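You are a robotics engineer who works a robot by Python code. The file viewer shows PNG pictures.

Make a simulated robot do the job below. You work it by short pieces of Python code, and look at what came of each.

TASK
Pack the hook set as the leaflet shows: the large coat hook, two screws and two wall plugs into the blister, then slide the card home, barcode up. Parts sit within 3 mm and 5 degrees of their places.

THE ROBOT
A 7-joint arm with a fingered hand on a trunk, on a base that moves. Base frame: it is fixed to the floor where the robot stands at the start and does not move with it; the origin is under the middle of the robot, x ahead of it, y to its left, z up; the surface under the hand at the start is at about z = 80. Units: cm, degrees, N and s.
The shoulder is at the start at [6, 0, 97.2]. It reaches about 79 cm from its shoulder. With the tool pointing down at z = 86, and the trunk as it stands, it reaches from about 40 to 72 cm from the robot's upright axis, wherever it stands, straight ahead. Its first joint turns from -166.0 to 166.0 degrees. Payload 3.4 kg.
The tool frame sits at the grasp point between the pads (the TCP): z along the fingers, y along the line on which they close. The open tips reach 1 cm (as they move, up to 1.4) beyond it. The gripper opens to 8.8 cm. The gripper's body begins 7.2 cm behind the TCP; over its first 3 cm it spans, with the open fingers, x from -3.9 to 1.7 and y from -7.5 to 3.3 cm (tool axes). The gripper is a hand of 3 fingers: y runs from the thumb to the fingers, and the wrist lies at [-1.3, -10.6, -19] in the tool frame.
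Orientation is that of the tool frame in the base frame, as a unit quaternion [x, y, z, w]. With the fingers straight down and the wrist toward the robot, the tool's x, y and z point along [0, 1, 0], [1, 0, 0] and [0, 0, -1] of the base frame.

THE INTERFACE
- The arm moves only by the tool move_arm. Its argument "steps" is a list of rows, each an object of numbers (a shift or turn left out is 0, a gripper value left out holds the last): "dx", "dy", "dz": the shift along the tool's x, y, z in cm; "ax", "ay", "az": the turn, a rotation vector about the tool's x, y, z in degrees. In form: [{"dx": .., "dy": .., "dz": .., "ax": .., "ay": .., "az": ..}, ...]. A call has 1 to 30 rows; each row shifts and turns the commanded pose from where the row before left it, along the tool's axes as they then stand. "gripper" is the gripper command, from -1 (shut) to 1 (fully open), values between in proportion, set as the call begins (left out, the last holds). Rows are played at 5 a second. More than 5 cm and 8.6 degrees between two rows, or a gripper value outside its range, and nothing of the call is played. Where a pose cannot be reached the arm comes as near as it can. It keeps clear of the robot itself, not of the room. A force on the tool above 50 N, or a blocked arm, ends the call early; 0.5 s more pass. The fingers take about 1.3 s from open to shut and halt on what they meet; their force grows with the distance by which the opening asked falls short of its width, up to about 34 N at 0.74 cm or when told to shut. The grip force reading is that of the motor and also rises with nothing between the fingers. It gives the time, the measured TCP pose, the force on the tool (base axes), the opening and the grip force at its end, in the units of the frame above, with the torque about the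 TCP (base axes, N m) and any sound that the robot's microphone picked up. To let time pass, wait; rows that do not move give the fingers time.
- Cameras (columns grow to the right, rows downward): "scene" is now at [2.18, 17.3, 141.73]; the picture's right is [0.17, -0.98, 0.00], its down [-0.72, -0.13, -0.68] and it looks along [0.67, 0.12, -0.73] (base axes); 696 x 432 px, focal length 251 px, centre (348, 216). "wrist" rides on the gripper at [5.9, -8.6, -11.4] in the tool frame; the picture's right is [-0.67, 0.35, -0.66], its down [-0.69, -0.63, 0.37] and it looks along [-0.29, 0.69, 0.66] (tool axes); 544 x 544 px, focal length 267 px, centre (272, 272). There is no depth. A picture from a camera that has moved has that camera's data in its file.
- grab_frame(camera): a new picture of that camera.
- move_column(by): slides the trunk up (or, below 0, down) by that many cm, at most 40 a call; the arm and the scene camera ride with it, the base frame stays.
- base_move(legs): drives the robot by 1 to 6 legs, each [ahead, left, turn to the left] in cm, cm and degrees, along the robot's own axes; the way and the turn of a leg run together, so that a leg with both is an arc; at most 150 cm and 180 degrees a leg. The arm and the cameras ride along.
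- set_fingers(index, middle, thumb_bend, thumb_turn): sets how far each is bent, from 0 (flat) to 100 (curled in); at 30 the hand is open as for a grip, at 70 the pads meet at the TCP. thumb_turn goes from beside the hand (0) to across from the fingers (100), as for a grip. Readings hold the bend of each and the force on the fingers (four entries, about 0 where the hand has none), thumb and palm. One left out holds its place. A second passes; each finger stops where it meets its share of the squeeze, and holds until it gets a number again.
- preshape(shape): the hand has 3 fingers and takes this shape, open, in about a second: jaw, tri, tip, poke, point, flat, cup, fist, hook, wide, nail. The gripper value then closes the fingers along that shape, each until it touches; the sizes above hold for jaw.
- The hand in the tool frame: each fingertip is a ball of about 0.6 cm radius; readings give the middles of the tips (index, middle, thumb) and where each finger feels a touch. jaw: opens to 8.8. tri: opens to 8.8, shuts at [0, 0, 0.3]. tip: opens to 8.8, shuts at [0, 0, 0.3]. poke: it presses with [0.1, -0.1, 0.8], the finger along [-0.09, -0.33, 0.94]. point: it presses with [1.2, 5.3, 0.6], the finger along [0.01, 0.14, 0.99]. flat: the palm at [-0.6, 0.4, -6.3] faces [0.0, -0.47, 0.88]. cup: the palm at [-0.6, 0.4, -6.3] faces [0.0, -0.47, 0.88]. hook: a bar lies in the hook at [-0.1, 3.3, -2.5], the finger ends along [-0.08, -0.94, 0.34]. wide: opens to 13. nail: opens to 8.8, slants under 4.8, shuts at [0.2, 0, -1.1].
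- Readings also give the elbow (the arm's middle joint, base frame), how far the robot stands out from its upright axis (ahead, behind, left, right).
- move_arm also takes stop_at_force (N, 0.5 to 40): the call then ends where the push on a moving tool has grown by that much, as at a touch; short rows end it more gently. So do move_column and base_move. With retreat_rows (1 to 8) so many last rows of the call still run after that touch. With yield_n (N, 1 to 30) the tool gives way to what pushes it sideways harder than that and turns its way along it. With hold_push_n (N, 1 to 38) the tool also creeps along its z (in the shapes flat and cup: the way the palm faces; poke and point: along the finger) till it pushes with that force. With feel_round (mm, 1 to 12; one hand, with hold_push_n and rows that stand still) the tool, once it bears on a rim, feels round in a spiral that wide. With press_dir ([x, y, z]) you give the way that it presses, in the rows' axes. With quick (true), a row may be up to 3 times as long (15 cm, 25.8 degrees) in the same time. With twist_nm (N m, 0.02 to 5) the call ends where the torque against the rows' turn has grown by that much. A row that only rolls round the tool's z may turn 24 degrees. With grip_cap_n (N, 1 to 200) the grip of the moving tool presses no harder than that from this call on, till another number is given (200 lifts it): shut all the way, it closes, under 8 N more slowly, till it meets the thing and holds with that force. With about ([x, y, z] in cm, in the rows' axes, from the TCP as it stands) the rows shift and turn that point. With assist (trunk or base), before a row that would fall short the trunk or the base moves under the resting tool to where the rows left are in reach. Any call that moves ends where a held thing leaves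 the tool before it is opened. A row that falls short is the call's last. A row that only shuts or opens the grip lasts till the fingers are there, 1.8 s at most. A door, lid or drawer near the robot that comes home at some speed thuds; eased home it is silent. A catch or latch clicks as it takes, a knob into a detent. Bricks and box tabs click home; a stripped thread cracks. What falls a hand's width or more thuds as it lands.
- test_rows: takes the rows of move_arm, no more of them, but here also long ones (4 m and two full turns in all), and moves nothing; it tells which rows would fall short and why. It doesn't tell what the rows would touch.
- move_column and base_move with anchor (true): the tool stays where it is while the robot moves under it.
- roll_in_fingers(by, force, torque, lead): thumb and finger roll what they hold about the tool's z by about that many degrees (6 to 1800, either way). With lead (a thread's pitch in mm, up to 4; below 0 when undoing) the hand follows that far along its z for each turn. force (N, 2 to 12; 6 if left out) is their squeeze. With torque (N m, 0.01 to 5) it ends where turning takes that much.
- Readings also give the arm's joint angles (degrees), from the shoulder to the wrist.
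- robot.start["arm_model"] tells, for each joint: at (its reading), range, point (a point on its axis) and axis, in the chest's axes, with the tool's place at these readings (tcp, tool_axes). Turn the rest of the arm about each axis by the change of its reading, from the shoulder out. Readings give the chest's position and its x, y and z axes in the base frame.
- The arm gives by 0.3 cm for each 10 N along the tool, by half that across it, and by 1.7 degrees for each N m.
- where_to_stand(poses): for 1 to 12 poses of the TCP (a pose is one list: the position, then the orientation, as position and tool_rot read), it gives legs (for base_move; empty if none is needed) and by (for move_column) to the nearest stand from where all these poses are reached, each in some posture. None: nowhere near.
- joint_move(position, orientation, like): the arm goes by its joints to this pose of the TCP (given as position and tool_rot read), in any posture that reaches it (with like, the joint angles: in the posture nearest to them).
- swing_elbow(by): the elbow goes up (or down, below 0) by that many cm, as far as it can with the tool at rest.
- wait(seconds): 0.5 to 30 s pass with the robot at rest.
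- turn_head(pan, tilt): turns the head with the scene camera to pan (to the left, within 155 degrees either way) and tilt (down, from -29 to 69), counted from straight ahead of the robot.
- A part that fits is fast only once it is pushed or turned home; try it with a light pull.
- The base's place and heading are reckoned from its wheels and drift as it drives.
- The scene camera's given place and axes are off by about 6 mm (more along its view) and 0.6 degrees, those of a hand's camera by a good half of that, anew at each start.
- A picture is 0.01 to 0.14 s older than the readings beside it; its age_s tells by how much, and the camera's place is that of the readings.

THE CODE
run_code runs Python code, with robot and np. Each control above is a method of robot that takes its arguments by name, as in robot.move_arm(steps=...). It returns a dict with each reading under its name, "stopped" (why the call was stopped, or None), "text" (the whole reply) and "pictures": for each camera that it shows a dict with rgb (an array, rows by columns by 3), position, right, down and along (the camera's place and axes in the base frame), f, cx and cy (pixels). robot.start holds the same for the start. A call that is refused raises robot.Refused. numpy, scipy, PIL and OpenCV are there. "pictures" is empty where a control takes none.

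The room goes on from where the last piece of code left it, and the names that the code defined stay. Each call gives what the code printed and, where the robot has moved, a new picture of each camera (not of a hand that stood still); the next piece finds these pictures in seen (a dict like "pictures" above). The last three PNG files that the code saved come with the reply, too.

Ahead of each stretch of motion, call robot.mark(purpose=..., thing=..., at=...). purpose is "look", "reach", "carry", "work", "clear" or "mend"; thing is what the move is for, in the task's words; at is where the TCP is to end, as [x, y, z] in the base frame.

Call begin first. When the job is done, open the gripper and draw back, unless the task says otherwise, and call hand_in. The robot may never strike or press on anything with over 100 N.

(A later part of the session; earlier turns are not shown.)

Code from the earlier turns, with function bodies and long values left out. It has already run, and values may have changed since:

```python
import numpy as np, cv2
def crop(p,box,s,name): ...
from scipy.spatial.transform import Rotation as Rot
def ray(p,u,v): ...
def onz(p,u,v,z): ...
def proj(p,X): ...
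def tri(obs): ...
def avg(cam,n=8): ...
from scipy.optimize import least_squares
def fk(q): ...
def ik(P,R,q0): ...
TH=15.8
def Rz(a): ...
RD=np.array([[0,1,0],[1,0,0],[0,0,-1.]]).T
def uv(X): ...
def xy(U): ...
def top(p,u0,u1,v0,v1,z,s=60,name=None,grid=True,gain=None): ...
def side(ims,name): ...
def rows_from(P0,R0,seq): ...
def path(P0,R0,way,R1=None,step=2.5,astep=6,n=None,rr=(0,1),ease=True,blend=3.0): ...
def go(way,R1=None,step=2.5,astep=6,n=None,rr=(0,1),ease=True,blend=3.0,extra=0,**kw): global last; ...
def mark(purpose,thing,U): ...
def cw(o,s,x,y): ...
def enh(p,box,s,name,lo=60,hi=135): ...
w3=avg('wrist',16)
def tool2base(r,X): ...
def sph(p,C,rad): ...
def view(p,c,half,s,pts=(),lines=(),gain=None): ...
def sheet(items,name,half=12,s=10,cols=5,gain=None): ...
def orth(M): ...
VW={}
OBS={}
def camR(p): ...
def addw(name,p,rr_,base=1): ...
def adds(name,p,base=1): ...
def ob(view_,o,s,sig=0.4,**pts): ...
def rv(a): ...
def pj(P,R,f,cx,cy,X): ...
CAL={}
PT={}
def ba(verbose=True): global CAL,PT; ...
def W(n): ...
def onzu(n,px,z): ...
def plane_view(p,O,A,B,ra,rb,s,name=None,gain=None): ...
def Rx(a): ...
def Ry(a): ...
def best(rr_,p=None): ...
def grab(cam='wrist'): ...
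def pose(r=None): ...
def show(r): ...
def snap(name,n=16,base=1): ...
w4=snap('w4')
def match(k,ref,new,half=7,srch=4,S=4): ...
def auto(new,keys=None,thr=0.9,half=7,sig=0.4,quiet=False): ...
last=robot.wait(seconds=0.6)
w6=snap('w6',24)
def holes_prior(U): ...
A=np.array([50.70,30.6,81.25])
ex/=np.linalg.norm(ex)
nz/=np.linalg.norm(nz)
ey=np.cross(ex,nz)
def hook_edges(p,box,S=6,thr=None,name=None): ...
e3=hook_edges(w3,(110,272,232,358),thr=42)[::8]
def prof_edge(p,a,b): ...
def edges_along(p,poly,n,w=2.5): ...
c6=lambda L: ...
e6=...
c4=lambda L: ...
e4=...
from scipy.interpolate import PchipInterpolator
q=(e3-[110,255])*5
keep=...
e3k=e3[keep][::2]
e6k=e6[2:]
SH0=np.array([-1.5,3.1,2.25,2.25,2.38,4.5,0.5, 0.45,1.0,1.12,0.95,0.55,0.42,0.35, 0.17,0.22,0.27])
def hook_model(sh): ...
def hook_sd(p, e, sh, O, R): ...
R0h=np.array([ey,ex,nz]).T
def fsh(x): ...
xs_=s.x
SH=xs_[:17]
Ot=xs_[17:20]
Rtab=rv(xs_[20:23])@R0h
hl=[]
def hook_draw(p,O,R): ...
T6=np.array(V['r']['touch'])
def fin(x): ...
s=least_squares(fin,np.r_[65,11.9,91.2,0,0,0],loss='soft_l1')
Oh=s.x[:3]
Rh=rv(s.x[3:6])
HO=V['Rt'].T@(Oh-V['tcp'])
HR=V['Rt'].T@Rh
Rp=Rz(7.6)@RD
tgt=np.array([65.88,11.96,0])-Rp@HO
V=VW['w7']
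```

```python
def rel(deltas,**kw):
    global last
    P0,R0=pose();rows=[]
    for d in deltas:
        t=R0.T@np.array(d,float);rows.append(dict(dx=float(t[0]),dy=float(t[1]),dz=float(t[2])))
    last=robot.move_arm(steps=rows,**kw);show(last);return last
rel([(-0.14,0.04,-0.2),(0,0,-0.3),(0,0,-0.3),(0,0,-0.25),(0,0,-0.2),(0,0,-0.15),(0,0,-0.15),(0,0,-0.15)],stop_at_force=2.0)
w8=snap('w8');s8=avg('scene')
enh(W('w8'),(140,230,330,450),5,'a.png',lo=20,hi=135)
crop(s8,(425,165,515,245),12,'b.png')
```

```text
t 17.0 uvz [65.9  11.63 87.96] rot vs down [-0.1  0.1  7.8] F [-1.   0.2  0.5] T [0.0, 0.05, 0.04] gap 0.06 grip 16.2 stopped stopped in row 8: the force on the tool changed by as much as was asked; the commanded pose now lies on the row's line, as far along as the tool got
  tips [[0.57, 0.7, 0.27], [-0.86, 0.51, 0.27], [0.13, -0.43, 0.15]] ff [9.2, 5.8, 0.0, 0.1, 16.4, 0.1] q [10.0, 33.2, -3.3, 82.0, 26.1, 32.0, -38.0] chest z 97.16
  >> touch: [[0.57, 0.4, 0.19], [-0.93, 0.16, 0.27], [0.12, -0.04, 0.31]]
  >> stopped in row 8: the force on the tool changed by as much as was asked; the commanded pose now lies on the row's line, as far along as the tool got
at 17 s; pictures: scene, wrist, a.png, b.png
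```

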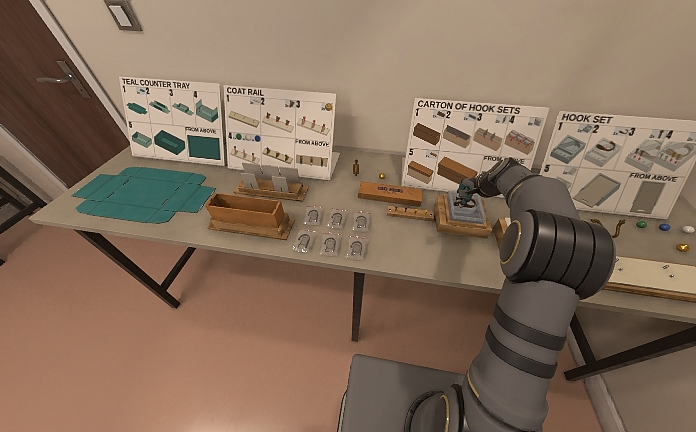

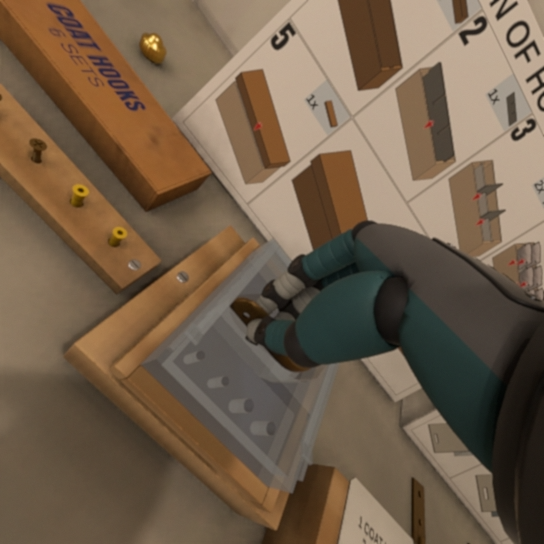

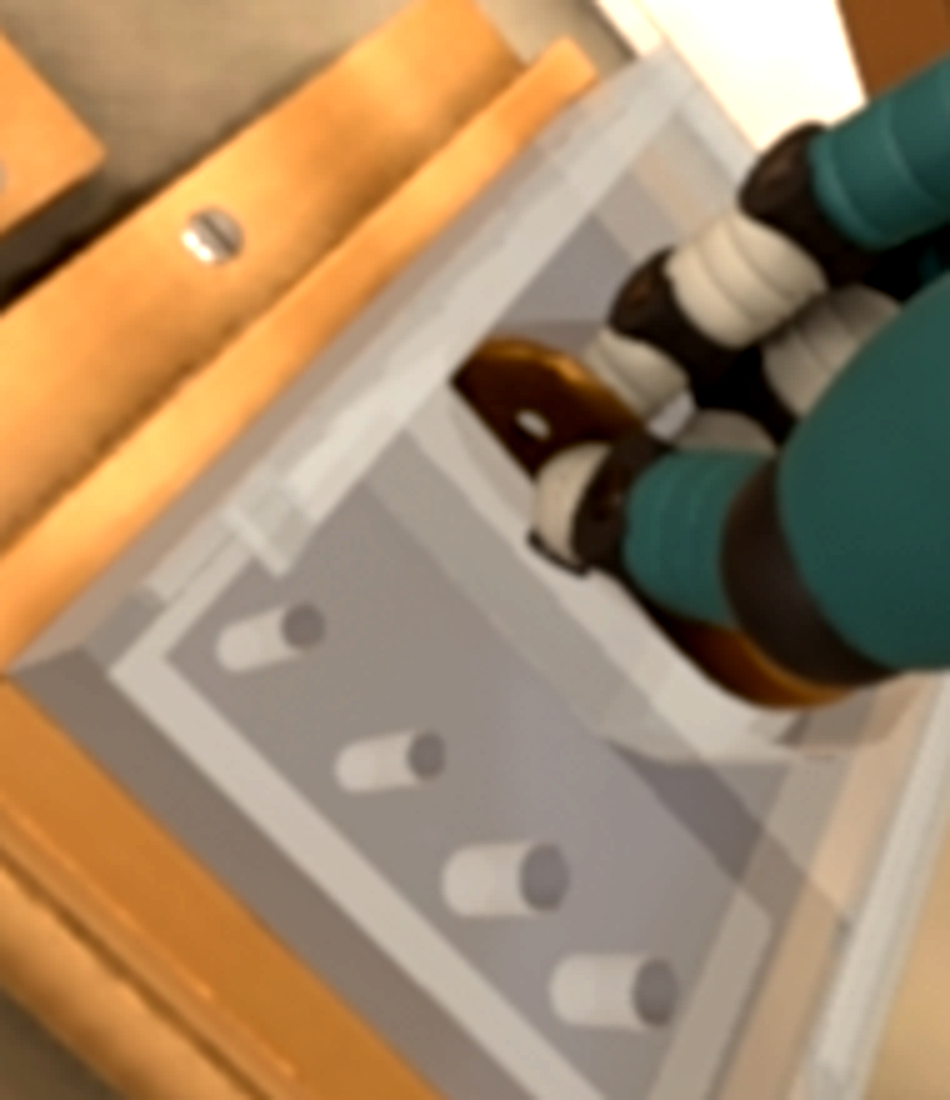

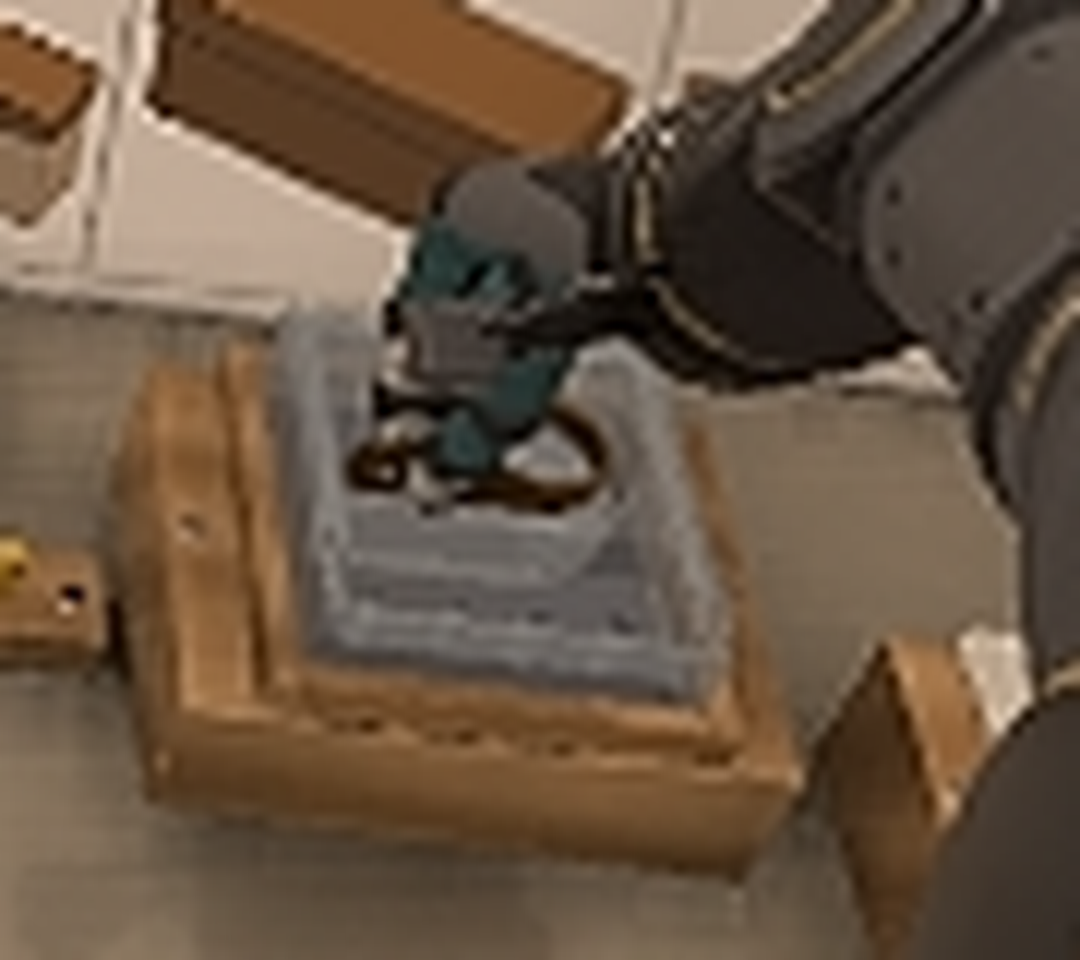

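```python
BG=['lidNR','lidFR','lidNRb','red','d1','d2','d3','d4','cr','d5','s2','p1','p2','hoSR','hoFR','jigSL','jigFL','h1','h2','h3','h4']
auto('w8',BG,thr=0.88,half=6)
ba(['h1','h4','blFL'])
V=VW['w8'];print('hook at',(V['tcp']+V['Rt']@HO).round(2),Rot.from_matrix(V['Rt']@HR).as_rotvec(degrees=True).round(1))
```

```text
w8 lidNR:[0.2, 0.9] lidFR:[-0.7, 1.2] lidNRb:[0.2, 0.5] red:[-0.0, 0.9] d1:[0.0, 1.2] d2:[-0.0, 0.7] d3:[-0.0, 1.2] d4:[-0.1, 0.7] cr:[-0.1, 0.7] d5:[-0.2, 0.7] s2:[1.0, 1.0] p1:[0.8, 0.9] p2:[0.6, 0.8] hoSR:[0.1, 0.3] hoFR:[0.2, 0.8] jigSL:[0.3, 0.6] jigFL:[0.3, 0.7] h1:[-0.4, 0.7] h2:[-0.4, 0.6] h3:[-0.3, 0.6] h4:[-0.4, 0.4]
cost 52.5 mount [  5.99  -8.22 -11.22] [0.06 0.06 0.08] rot [ 0.33 -0.14  0.05] scene [ 0.13  0.14  0.03 -0.26 -0.02 -0.02] base [0.09 0.18 0.2 ]
tip err [[-0.4, -0.4], [-0.1, -0.3], [0.6, 0.2], [0.0, 0.2], [-0.1, 0.3], [1.1, 0.8]]
w0 tcp [ 45.98 -21.69 108.63] d [ 0.01  0.01 -0.    0.   -0.   -0.  ] {}
w1 tcp [ 54.12  10.08 108.65] d [ 0.01 -0.03  0.03  0.01 -0.01  0.03] {}
w2 tcp [61.56  9.54 93.86] d [-0.08 -0.   -0.03 -0.02  0.04  0.01] {}
w3 tcp [51.46 25.51 87.62] d [-0.02 -0.05  0.01 -0.01 -0.01 -0.02] {'lidNR': [-0.1, 1.1]}
s0 tcp [  6.88  16.23 141.73] d [-0.01 -0.01 -0.   -0.01  0.01 -0.01] {}
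s1 tcp [  6.07  35.99 141.75] d [ 0.    0.01  0.    0.01 -0.01  0.01] {}
w4 tcp [50.88 30.12 82.01] d [ 0.03  0.02 -0.03  0.01  0.03 -0.01] {}
w5 tcp [50.76 30.15 81.97] d [-0. -0.  0.  0. -0.  0.] {}
w6 tcp [64.84 11.39 91.86] d [ 0.01  0.06 -0.01  0.01  0.   -0.03] {}
s6 tcp [  6.13  36.06 141.73] d [ 0.  0.  0.  0. -0. -0.] {}
w7 tcp [65.84 11.46 89.54] d [ 0.03 -0.03 -0.01  0.   -0.02 -0.02] {}
w8 tcp [65.9  11.65 88.  ] d [-0.01  0.02  0.05  0.   -0.02  0.04] {}
h1 [63.07 12.76 85.94] [0.1  0.04 0.13]
h4 [63.13  6.83 85.94] [0.11 0.06 0.13]
blFL [71.79 14.64 87.79] [0.23 0.06 0.23]
hook at [66.06 12.09 87.34] [2.  5.5 0.1]
at 17 s; pictures: none, as the robot has not moved
```

```python
rel([(-0.17,-0.12,0.04)])
w9=snap('w9')
def loc(new,keys=None,half=6,thr=0.88,quiet=True):
    # pose of one new view from known points, mount fixed
    V=VW[new];obs=[]
    for it in range(2):
        auto(new,keys or BG,thr=thr,half=half,quiet=True)
        ks=[k for k in PT if new in OBS[k]];o=np.array([OBS[k][new] for k in ks]);X=np.array([xy(PT[k]) for k in ks])
        def f(x):
            R=rv(x[3:])@V['R'];P=V['P']+x[:3]
            return np.r_[((pj(P+R@CAL['M'],R@CAL['C'],267.3,272,272,X)-o[:,:2])/o[:,2:]).ravel(),x/np.array([.07]*3+[.08]*3)]
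        s=least_squares(f,np.zeros(6),loss='soft_l1');R=rv(s.x[3:])@V['R'];P=V['P']+s.x[:3]
        q=V['c'];q['position']=P+R@CAL['M'];q['right'],q['down'],q['along']=(R@CAL['C']).T;V['tcp']=uv(P);V['Rt']=Rz(-TH)@R
    print(new,'tcp',V['tcp'].round(2),'n',len(ks),'cost',round(s.cost,1),'corr',s.x.round(2));return V
V=loc('w9');print('hook at',(V['tcp']+V['Rt']@HO).round(2))
```

```text
t 17.7 uvz [65.8  11.53 88.09] rot vs down [-0.1  0.   7.8] F [1.4 0.9 0.3] T [0.02, 0.0, 0.0] gap 0.06 grip 16.1 stopped None
  tips [[0.57, 0.7, 0.27], [-0.86, 0.51, 0.27], [0.13, -0.43, 0.15]] ff [9.9, 5.7, 0.0, 0.0, 14.4, 0.0] q [10.2, 32.7, -3.2, 82.5, 26.2, 32.1, -38.2] chest z 97.16
  >> touch: [[0.56, 0.4, 0.32], [-0.88, 0.17, 0.28], [-0.02, -0.01, 0.23]]
w9 tcp [65.77 11.59 88.12] n 21 cost 6.8 corr [-0.04  0.05  0.03  0.   -0.04  0.05]
hook at [65.94 12.02 87.46]
at 18 s; pictures: scene, wrist
```

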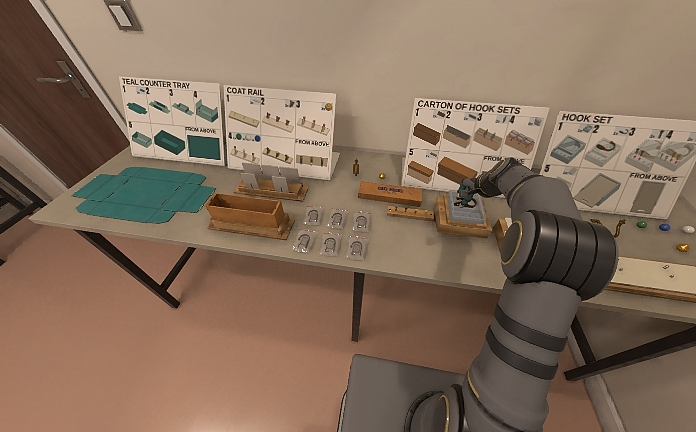

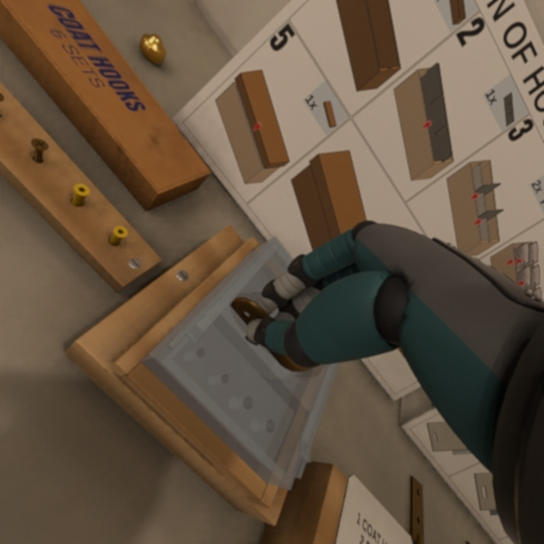

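```python
side([top(W('w8'),59,73,3,17,87.3,45,gain=(50,140)),top(W('w9'),59,73,3,17,87.3,45,gain=(50,140))],'a.png')
enh(W('w9'),(140,230,340,500),4,'b.png',lo=20,hi=135)
```

```text
at 18 s; pictures: a.png, b.png
```

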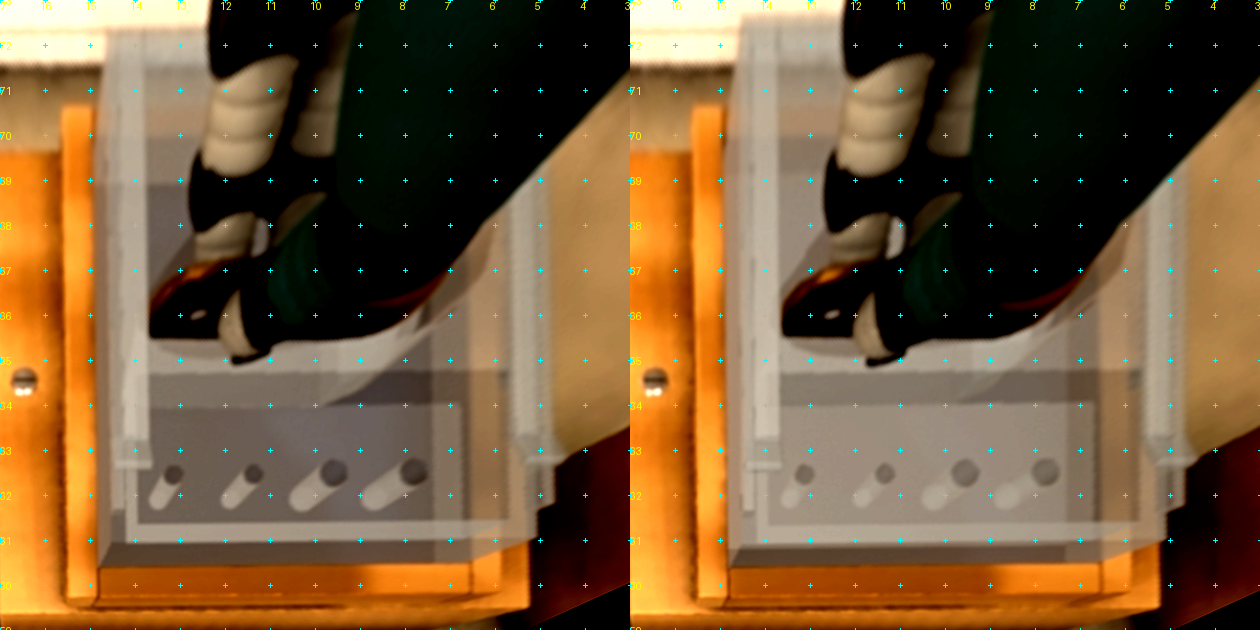

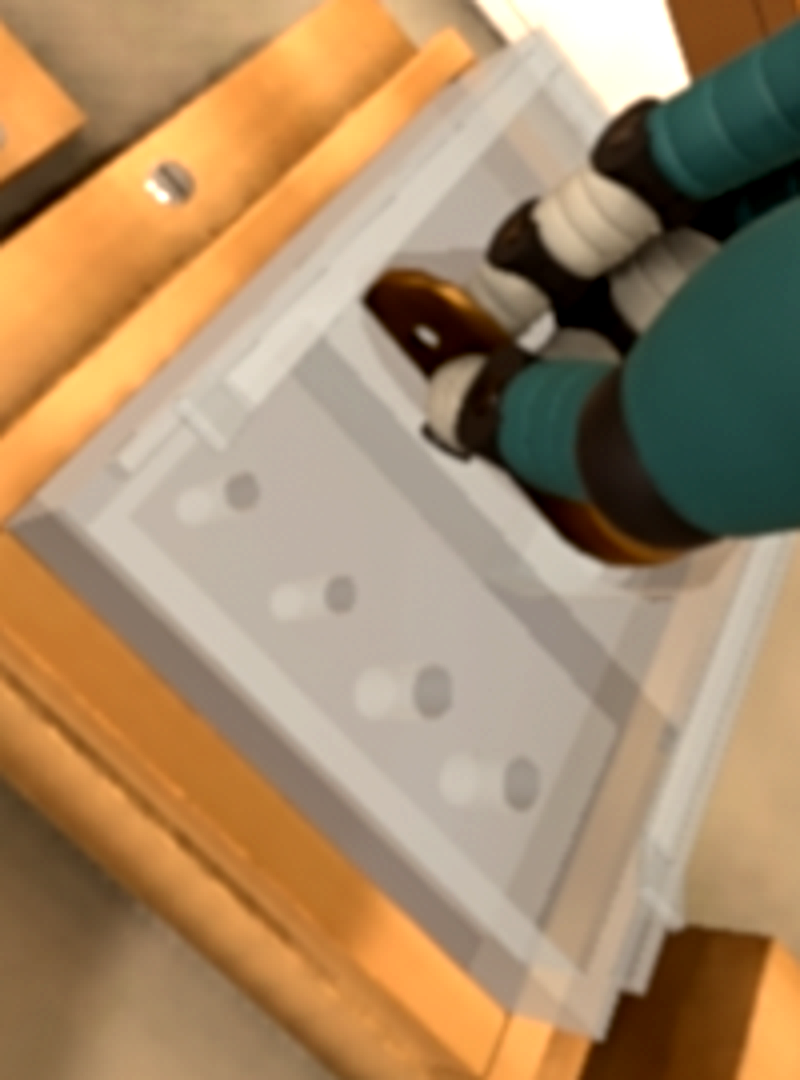

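```python
mark('clear','large coat hook',(65.8,11.55,88.35))
rel([(0.03,0,0.22),(0,0,0),(0,0,0),(0,0,0)],gripper=-0.7)
w10=snap('w10');s10=avg('scene');V=loc('w10')
side([top(W('w8'),59,73,3,17,87.3,45,gain=(50,140)),top(W('w10'),59,73,3,17,87.3,45,gain=(50,140))],'a.png')
enh(W('w10'),(140,230,340,500),4,'b.png',lo=20,hi=135)
crop(s10,(425,165,515,245),12,'c.png')
```

```text
t 19.0 uvz [65.65 11.46 88.34] rot vs down [-0.1  0.   7.8] F [ 0.2 -0.1  0. ] T [-0.03, 0.03, 0.0] gap 1.36 grip 0.0 stopped None
  tips [[0.6, 1.3, 0.3], [-1.01, 1.27, 0.23], [-0.03, -1.32, 0.28]] ff [0.0, 0.0, 0.1, 0.0, 0.0, 0.0] q [10.2, 32.4, -3.3, 82.5, 26.1, 32.3, -38.1] chest z 97.16
  >> mean force: [-0.02, 0.2, -0.13]
w10 tcp [65.66 11.52 88.37] n 21 cost 4.9 corr [-0.02  0.06  0.03 -0.   -0.03  0.05]
at 19 s; pictures: scene, wrist, a.png, b.png, c.png
```

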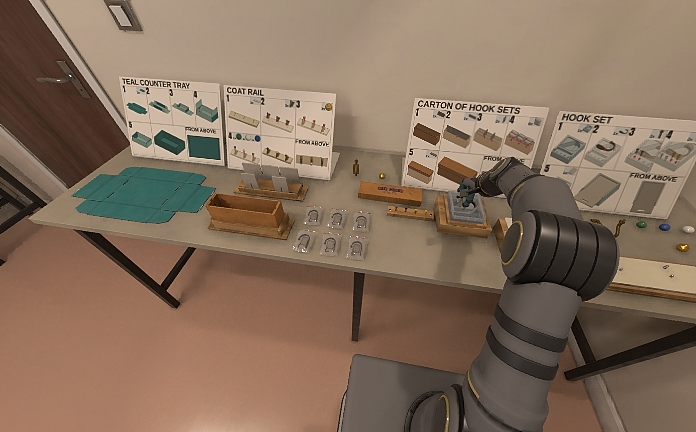

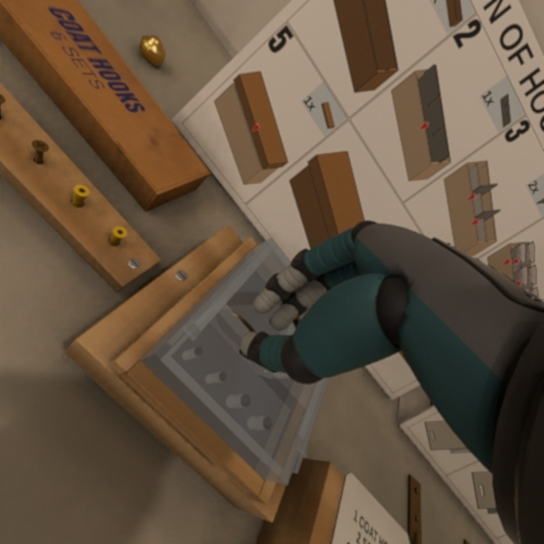

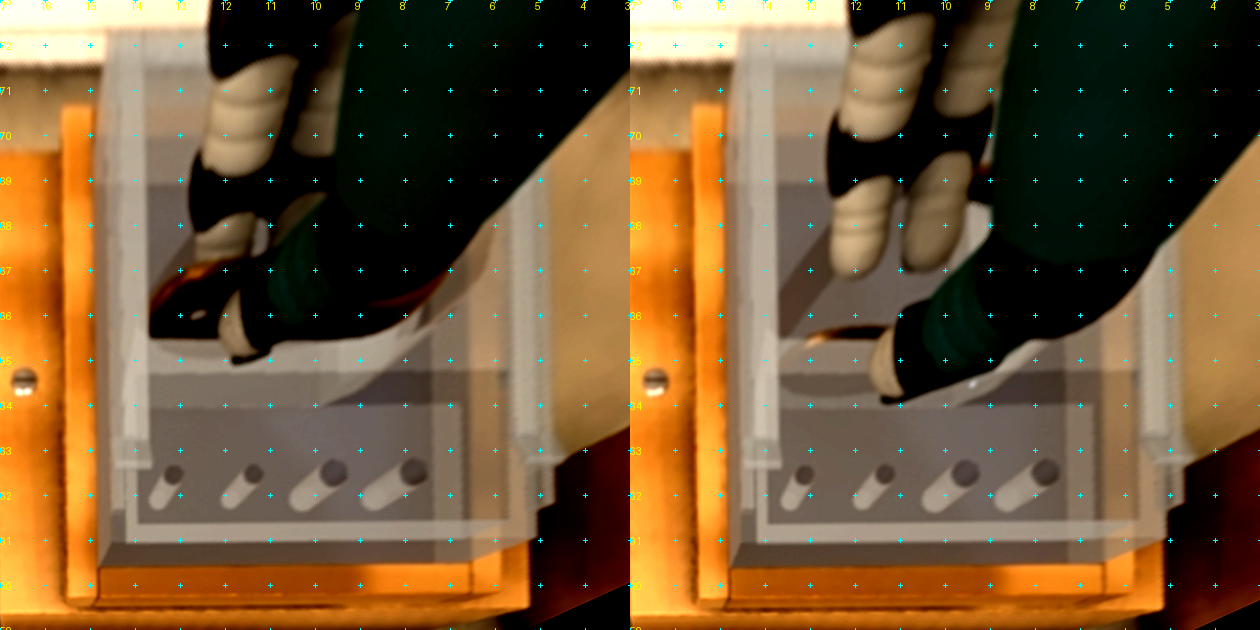

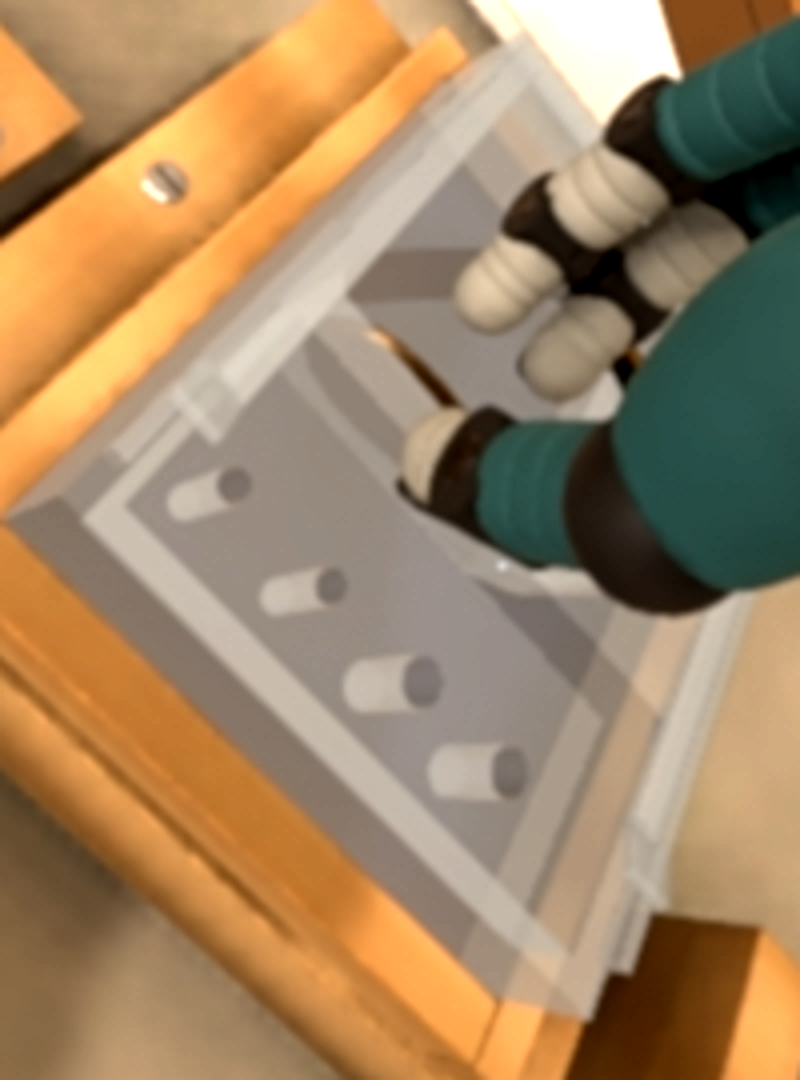

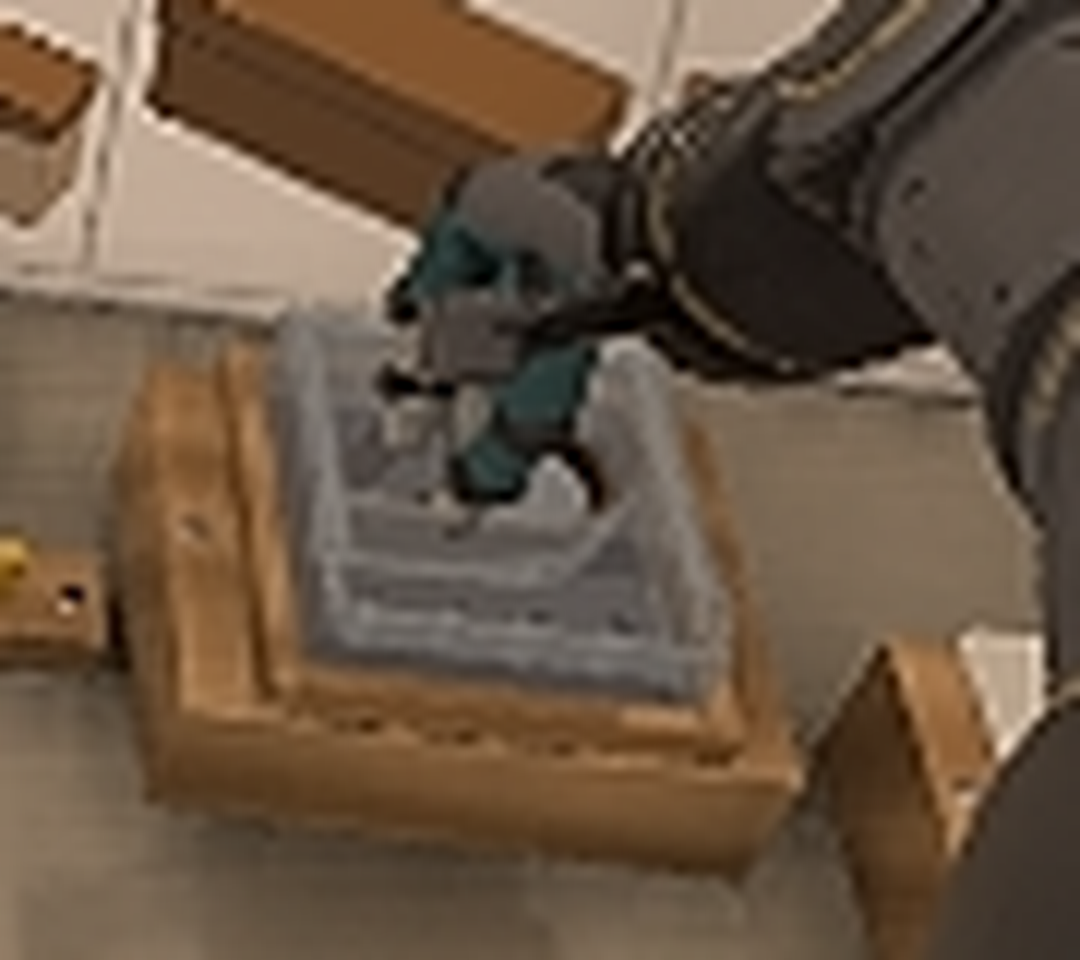

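```python
mark('reach','first screw',(66.1,30.6,82.8))
go([(65.7,11.6,91),(66,19,90.5),(66.1,30.6,86.5)],RD,step=2.2,rr=(0.2,1),blend=3)
last=robot.preshape(shape='tip');show(last)
w11=snap('w11')
crop(w11,(160,200,360,440),5,'a.png')
```

```text
t 21.9 uvz [66.05 30.53 86.51] rot vs down [-0.1  0.1 -0.1] F [0.2 0.5 0. ] T [0.0, -0.02, -0.02] gap 1.37 grip 0.0 stopped None
  tips [[0.6, 1.21, 0.26], [-1.01, 1.27, 0.23], [-0.03, -1.32, 0.28]] ff [0.0, 0.0, 0.0, 0.0, 0.0, 0.0] q [-27.7, 36.0, -21.0, 82.9, 7.3, 27.0, 9.3] chest z 97.16
t 22.8 uvz [66.07 30.54 86.56] rot vs down [-0.1  0.1 -0.1] F [0.  0.4 0. ] T [-0.02, -0.03, 0.0] gap 7.96 grip 0.1 stopped None
  tips [[-0.03, 4.69, 0.3], [-0.7, -0.3, -3.73], [0.01, -4.87, 0.02]] ff [0.0, 0.0, 0.1, 0.1, 0.1, 0.1] q [-27.7, 36.0, -20.9, 82.8, 7.3, 27.0, 9.2] chest z 97.16
at 23 s; pictures: scene, wrist, a.png
```

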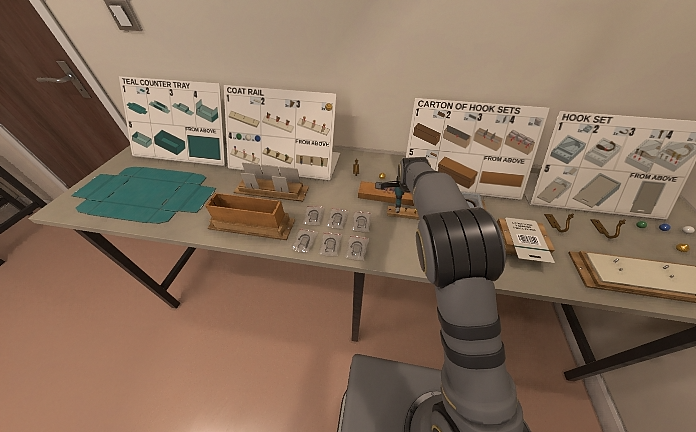

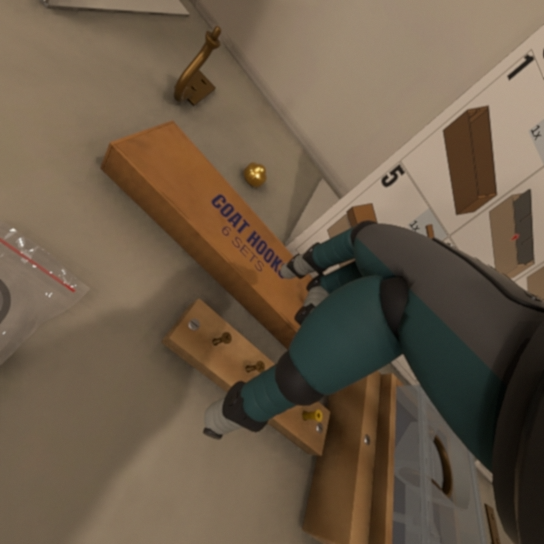

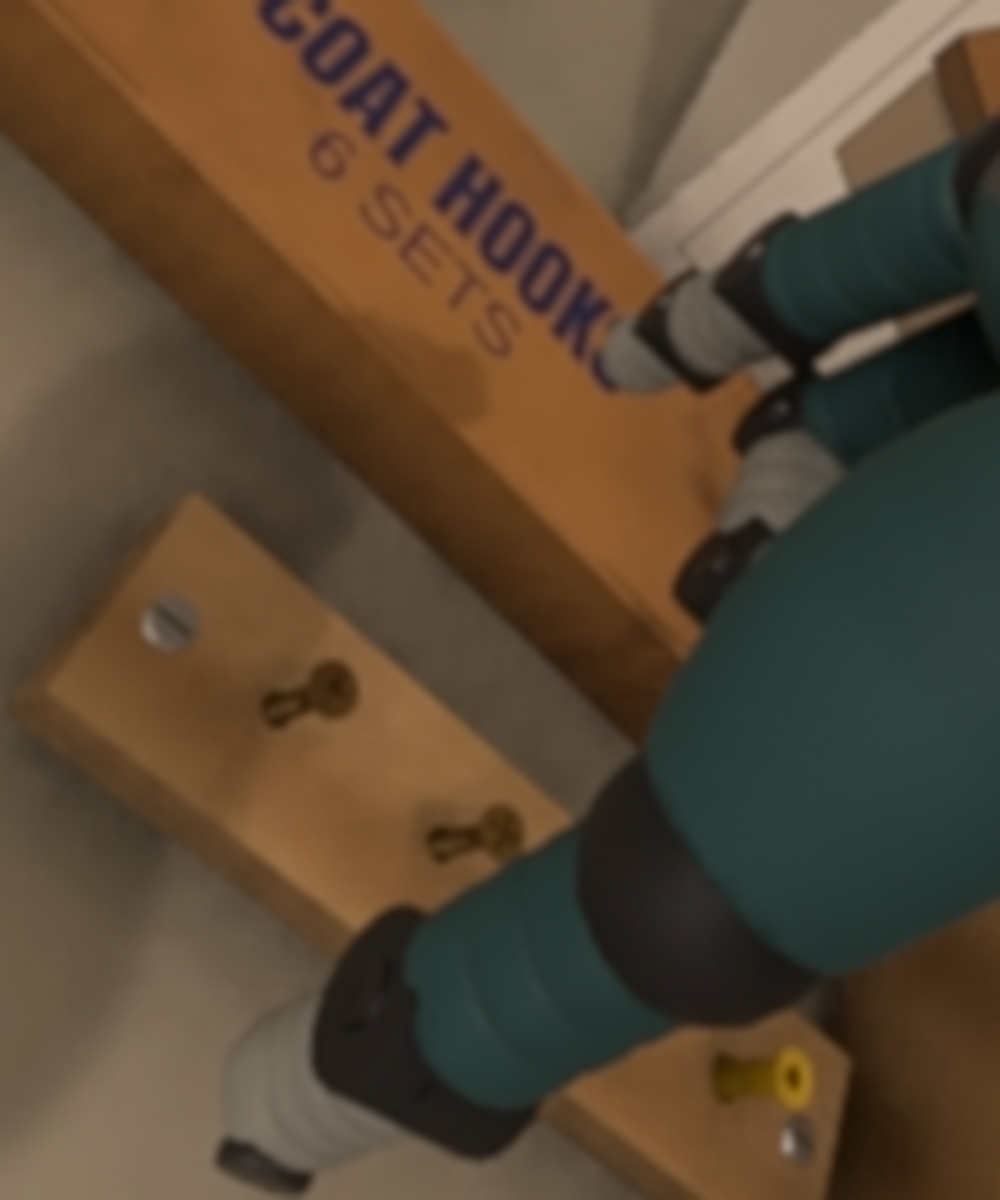

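```python
ob('w11',(160,200),5,s1=(332,689),s1b=(281,709),s2=(499,833),s2b=(445,842),hoSL=(171,622),hoFL=(196,491),hoNL=(47,690),p2=(793,1077),hoSR=(797,1140),hoFR=(852,1062))
auto('w11',['lidNL','lidFL','lidNLb','jigSL','d3'],thr=0.85)
for k in ('h1','h2','h3','h4'): OBS[k].pop('w9',None)
ba(['s1','s2','s1b','s2b','p1','p2','p1b','hoSL','hoSR','hoFL','h1','h2','h3','h4','jigSL'])
def circ(p,C,rad,n=(0,0,1)):
    t=np.linspace(0,2*np.pi,40);return proj(p,(np.array(C)+rad*np.c_[np.cos(t),np.sin(t),0*t])@Rz(TH).T)
p=W('w11');ims=[]
for k,kb,rr_ in (('s1','s1b',0.4),('s2','s2b',0.4),('p2',None,0.4)):
    b=PT[k].copy();b[2]=81.47
    ims.append(view(p,proj(p,xy((PT[k]+b)/2))[0],16,12,[],[circ(p,PT[k],rr_),circ(p,b,0.25 if kb else 0.35)],gain=(10,170)))
side(ims,'a.png')
p=W('w8');ims=[]
for k,rr_ in (('h1',0.25),('h2',0.25),('h3',0.35),('h4',0.35)):
    b=PT[k].copy();b[2]=84.75
    ims.append(view(p,proj(p,xy((PT[k]+b)/2))[0],16,10,[],[circ(p,PT[k],rr_),circ(p,b,rr_)],gain=(60,130)))
side(ims,'b.png')
crop(w11,(380,370,520,544),6,'c.png')
```

```text
w11 lidNL:[0.2, 0.3] lidNLb:[-0.0, -2.4] d3:[0.1, -0.3]
cost 76.7 mount [  5.99  -8.22 -11.22] [0.05 0.06 0.08] rot [ 0.32 -0.14  0.08] scene [ 0.12  0.14  0.04 -0.25 -0.    0.01] base [0.07 0.18 0.19]
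tip err [[-0.4, -0.4], [-0.1, -0.3], [0.7, 0.3], [-0.0, 0.1], [-0.2, 0.2], [1.1, 0.9]]
w0 tcp [ 45.95 -21.69 108.63] d [ 0.01  0.01 -0.    0.   -0.   -0.  ] {}
w1 tcp [ 54.12  10.07 108.65] d [ 0.02 -0.04  0.03  0.02 -0.01  0.01] {}
w2 tcp [61.57  9.53 93.85] d [-0.07 -0.01 -0.04 -0.02  0.04 -0.  ] {}
w3 tcp [51.47 25.51 87.63] d [-0.01 -0.05  0.01 -0.    0.01 -0.02] {'lidNR': [-0.1, 1.1]}
s0 tcp [  6.86  16.23 141.73] d [-0.01 -0.01 -0.   -0.01  0.01 -0.01] {}
s1 tcp [  6.07  35.99 141.75] d [ 0.    0.01  0.    0.01 -0.01  0.01] {}
w4 tcp [50.87 30.13 82.01] d [ 0.03  0.03 -0.04  0.01  0.04 -0.01] {}
w5 tcp [50.76 30.15 81.97] d [-0.  0. -0.  0.  0.  0.] {}
w6 tcp [64.85 11.37 91.85] d [ 0.03  0.04 -0.02  0.    0.   -0.04] {}
s6 tcp [  6.13  36.06 141.73] d [ 0. -0. -0.  0.  0. -0.] {}
w7 tcp [65.85 11.44 89.53] d [ 0.04 -0.05 -0.01 -0.   -0.01 -0.03] {}
w8 tcp [65.9  11.63 88.  ] d [ 0.    0.    0.04 -0.   -0.01  0.04] {}
w9 tcp [65.76 11.56 88.13] d [-0.05  0.02  0.04  0.01 -0.02  0.02] {}
w10 tcp [65.66 11.5  88.36] d [-0.    0.05  0.02  0.   -0.02  0.03] {}
w11 tcp [66.06 30.53 86.53] d [ 0.   -0.   -0.02 -0.02 -0.01 -0.01] {'lidNLb': [0.3, 1.1]}
hoFL [67.72 33.32 81.49] [0.09 0.05 0.1 ]
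hoSL [66.02 32.51 81.41] [0.08 0.04 0.09]
s1 [66.06 30.59 82.74] [0.08 0.04 0.09]
s2 [66.1  27.43 82.75] [0.08 0.04 0.08]
s1b [66.06 30.56 81.48] [0.09 0.04 0.1 ]
s2b [66.09 27.37 81.48] [0.08 0.04 0.09]
p1 [66.1  24.18 82.82] [0.08 0.04 0.08]
p1b [66.07 24.17 81.58] [0.09 0.05 0.1 ]
p2 [66.12 20.98 82.81] [0.08 0.04 0.08]
hoSR [66.09 19.11 81.41] [0.08 0.03 0.09]
jigSL [66.46 16.46 84.22] [0.13 0.04 0.2 ]
h1 [63.08 12.74 85.94] [0.09 0.03 0.12]
h2 [63.1  10.79 85.95] [0.09 0.04 0.12]
h3 [63.12  8.79 85.93] [0.1  0.05 0.12]
h4 [63.13  6.82 85.94] [0.1  0.06 0.12]
at 23 s; pictures: a.png, b.png, c.png
```

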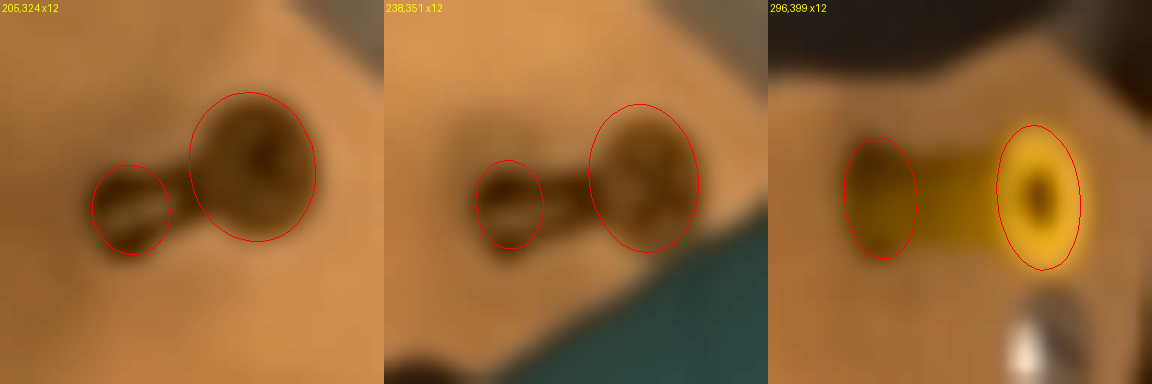

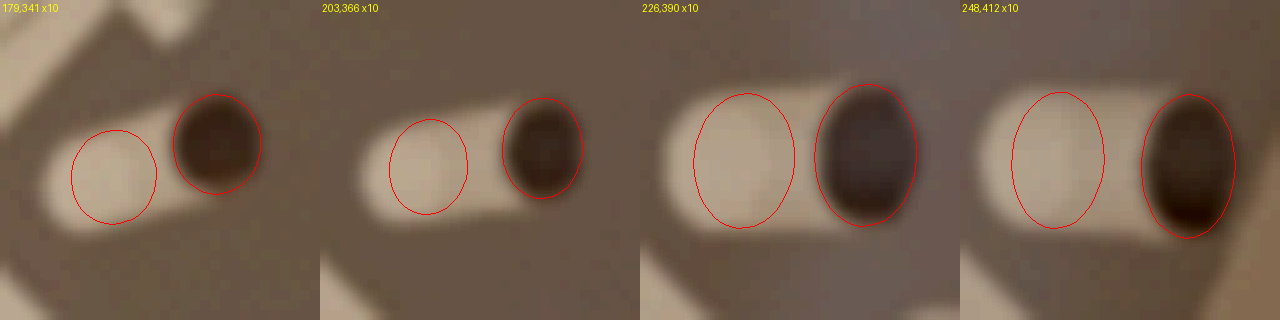

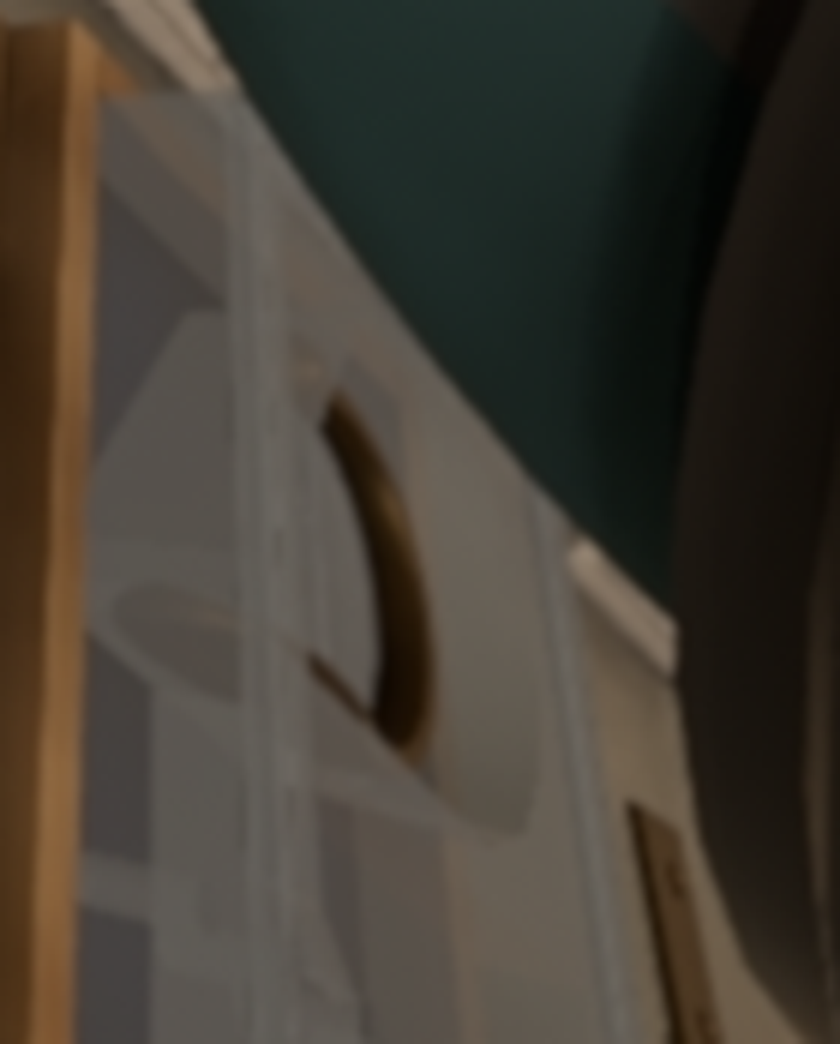

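```python
def goto(way,R1=None,V=None,step=2.5,astep=6,n=None,rr=(0,1),ease=True,blend=3.0,extra=0,**kw):
    global last
    P0,R0=(V['tcp'],V['Rt']) if V else pose()
    rows=rows_from(P0,R0,path(P0,R0,way,R1,step,astep,n,rr,ease,blend))+[dict(dx=0.0)]*extra
    last=robot.move_arm(steps=rows,**kw); show(last); return last
goto([(66.06,30.6,82.92)],RD,V=VW['w11'],n=7,gripper=-0.6)
w12=snap('w12')
BGH=['lidNL','lidNLb','lidFL','hoSL','hoFL','hoNL','hoSR','hoFR','p1','p2','s2','d1','d3','jigSL','red','d2','lidNR','lidFR','cr','d5']
V=loc('w12',BGH)
T=V['tcp']+np.array(last['fingertips'])@V['Rt'].T;print(T.round(2))
p=W('w12')
view(p,(255,330),45,12,[proj(p,xy(PT['s1']))[0]],[sph(p,xy(T[0]),0.6),sph(p,xy(T[2]),0.6)],gain=(0,170)).save('a.png')
```

```text
t 25.1 uvz [66.16 30.52 83.02] rot vs down [ 0.5 -0.3 -0. ] F [-0.   0.6  0.6] T [0.01, -0.05, -0.03] gap 1.77 grip 0.0 stopped None
  tips [[0.07, 1.08, 0.26], [-0.7, -0.38, -4.02], [-0.05, -1.28, 0.17]] ff [0.0, 0.0, 0.0, 0.0, 0.1, 0.0] q [-26.5, 39.1, -19.3, 84.7, 8.4, 21.4, 8.8] chest z 97.16
w12 tcp [66.16 30.56 82.98] n 10 cost 6.0 corr [-0.01  0.04 -0.04 -0.03 -0.02 -0.05]
[[67.24 30.63 82.73]
 [65.76 29.83 86.99]
 [64.88 30.51 82.8 ]]
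at 25 s; pictures: scene, wrist, a.png
```

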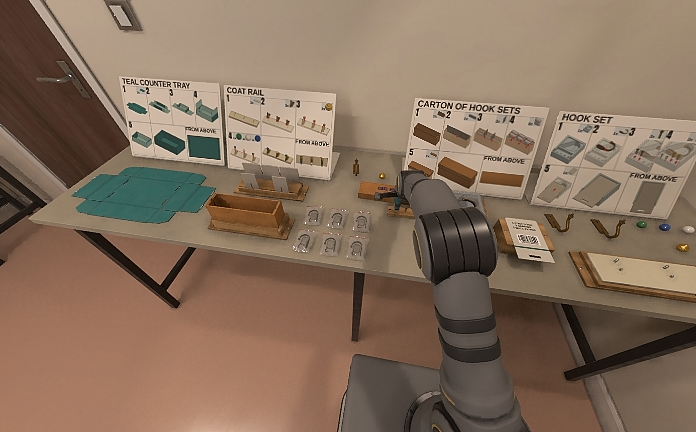

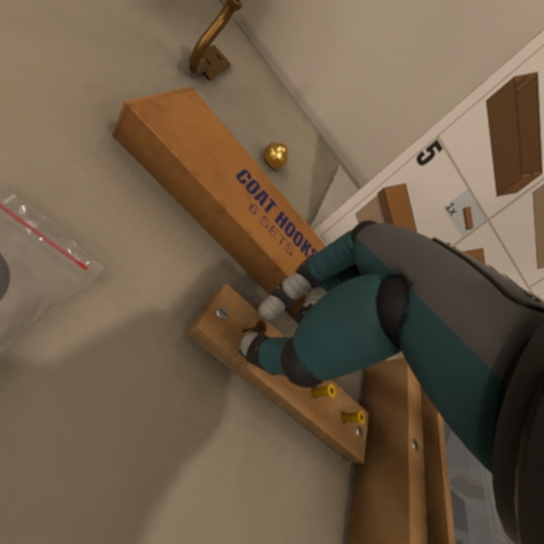

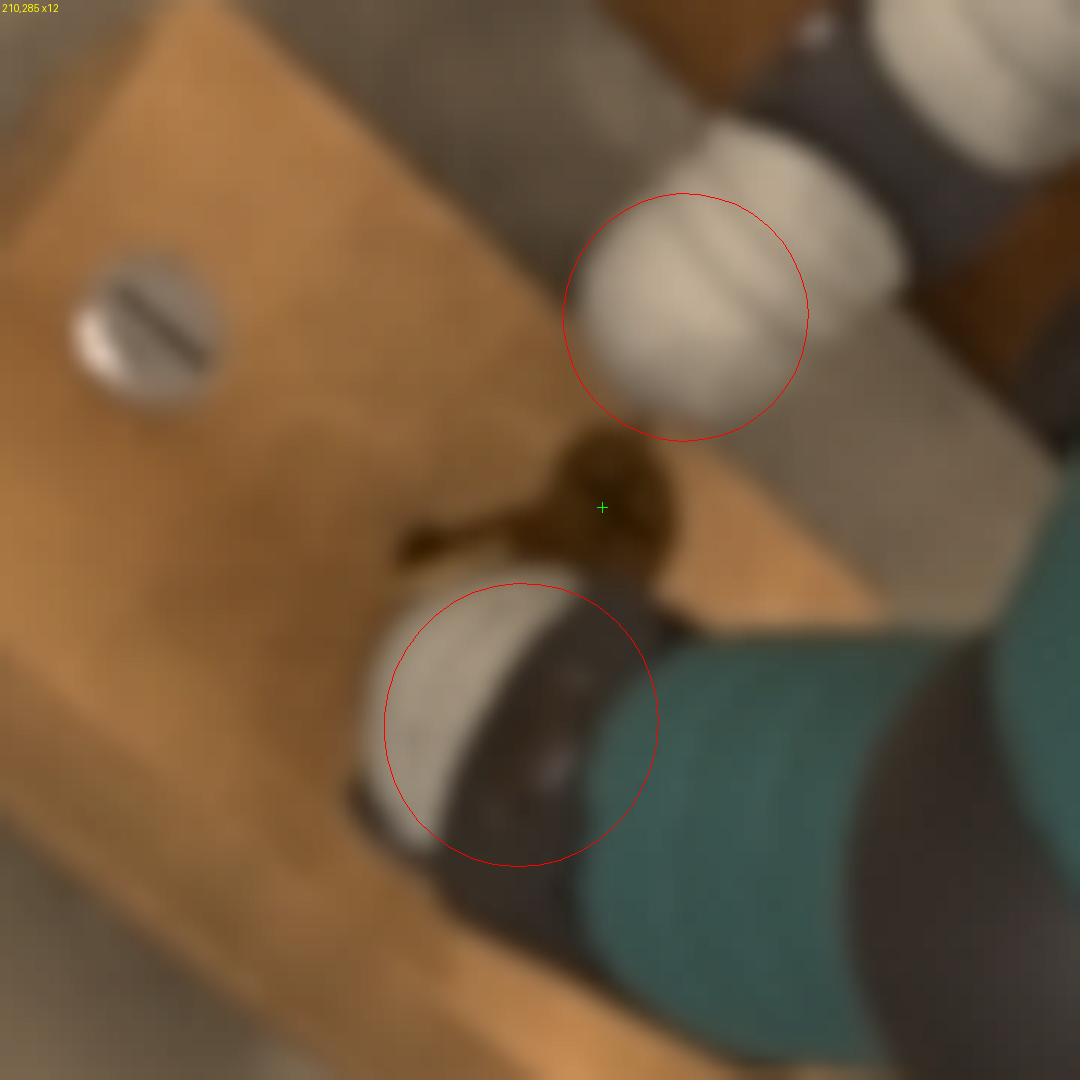

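```python
rel([(-0.02,0.02,-0.14)]+[(0,0,0)]*6,gripper=-1,grip_cap_n=5)
w13=snap('w13');V=loc('w13',BGH)
T=V['tcp']+np.array(last['fingertips'])@V['Rt'].T;print(T.round(2))
p=W('w13')
view(p,(255,330),45,12,[proj(p,xy(PT['s1']))[0]],[],gain=(0,170)).save('a.png')
```

```text
t 27.2 uvz [66.15 30.7  82.86] rot vs down [ 0.3 -0.3 -0. ] F [-0.6  3.1  0.3] T [0.02, 0.01, -0.02] gap 0.0 grip 5.0 stopped None
  tips [[0.13, -0.07, 0.21], [-0.69, -0.29, -4.48], [-0.07, -0.57, 0.3]] ff [0.0, 0.0, 0.1, 0.1, 0.0, 0.0] q [-26.6, 39.3, -19.3, 84.8, 8.4, 21.2, 9.0] chest z 97.07
  >> mean force: [-0.82, 1.53, -0.04]
w13 tcp [66.13 30.77 82.81] n 10 cost 6.7 corr [-0.03  0.06 -0.05  0.04 -0.02 -0.07]
[[66.07 30.9  82.6 ]
 [65.82 30.05 87.28]
 [65.57 30.7  82.5 ]]
at 27 s; pictures: scene, wrist, a.png
```

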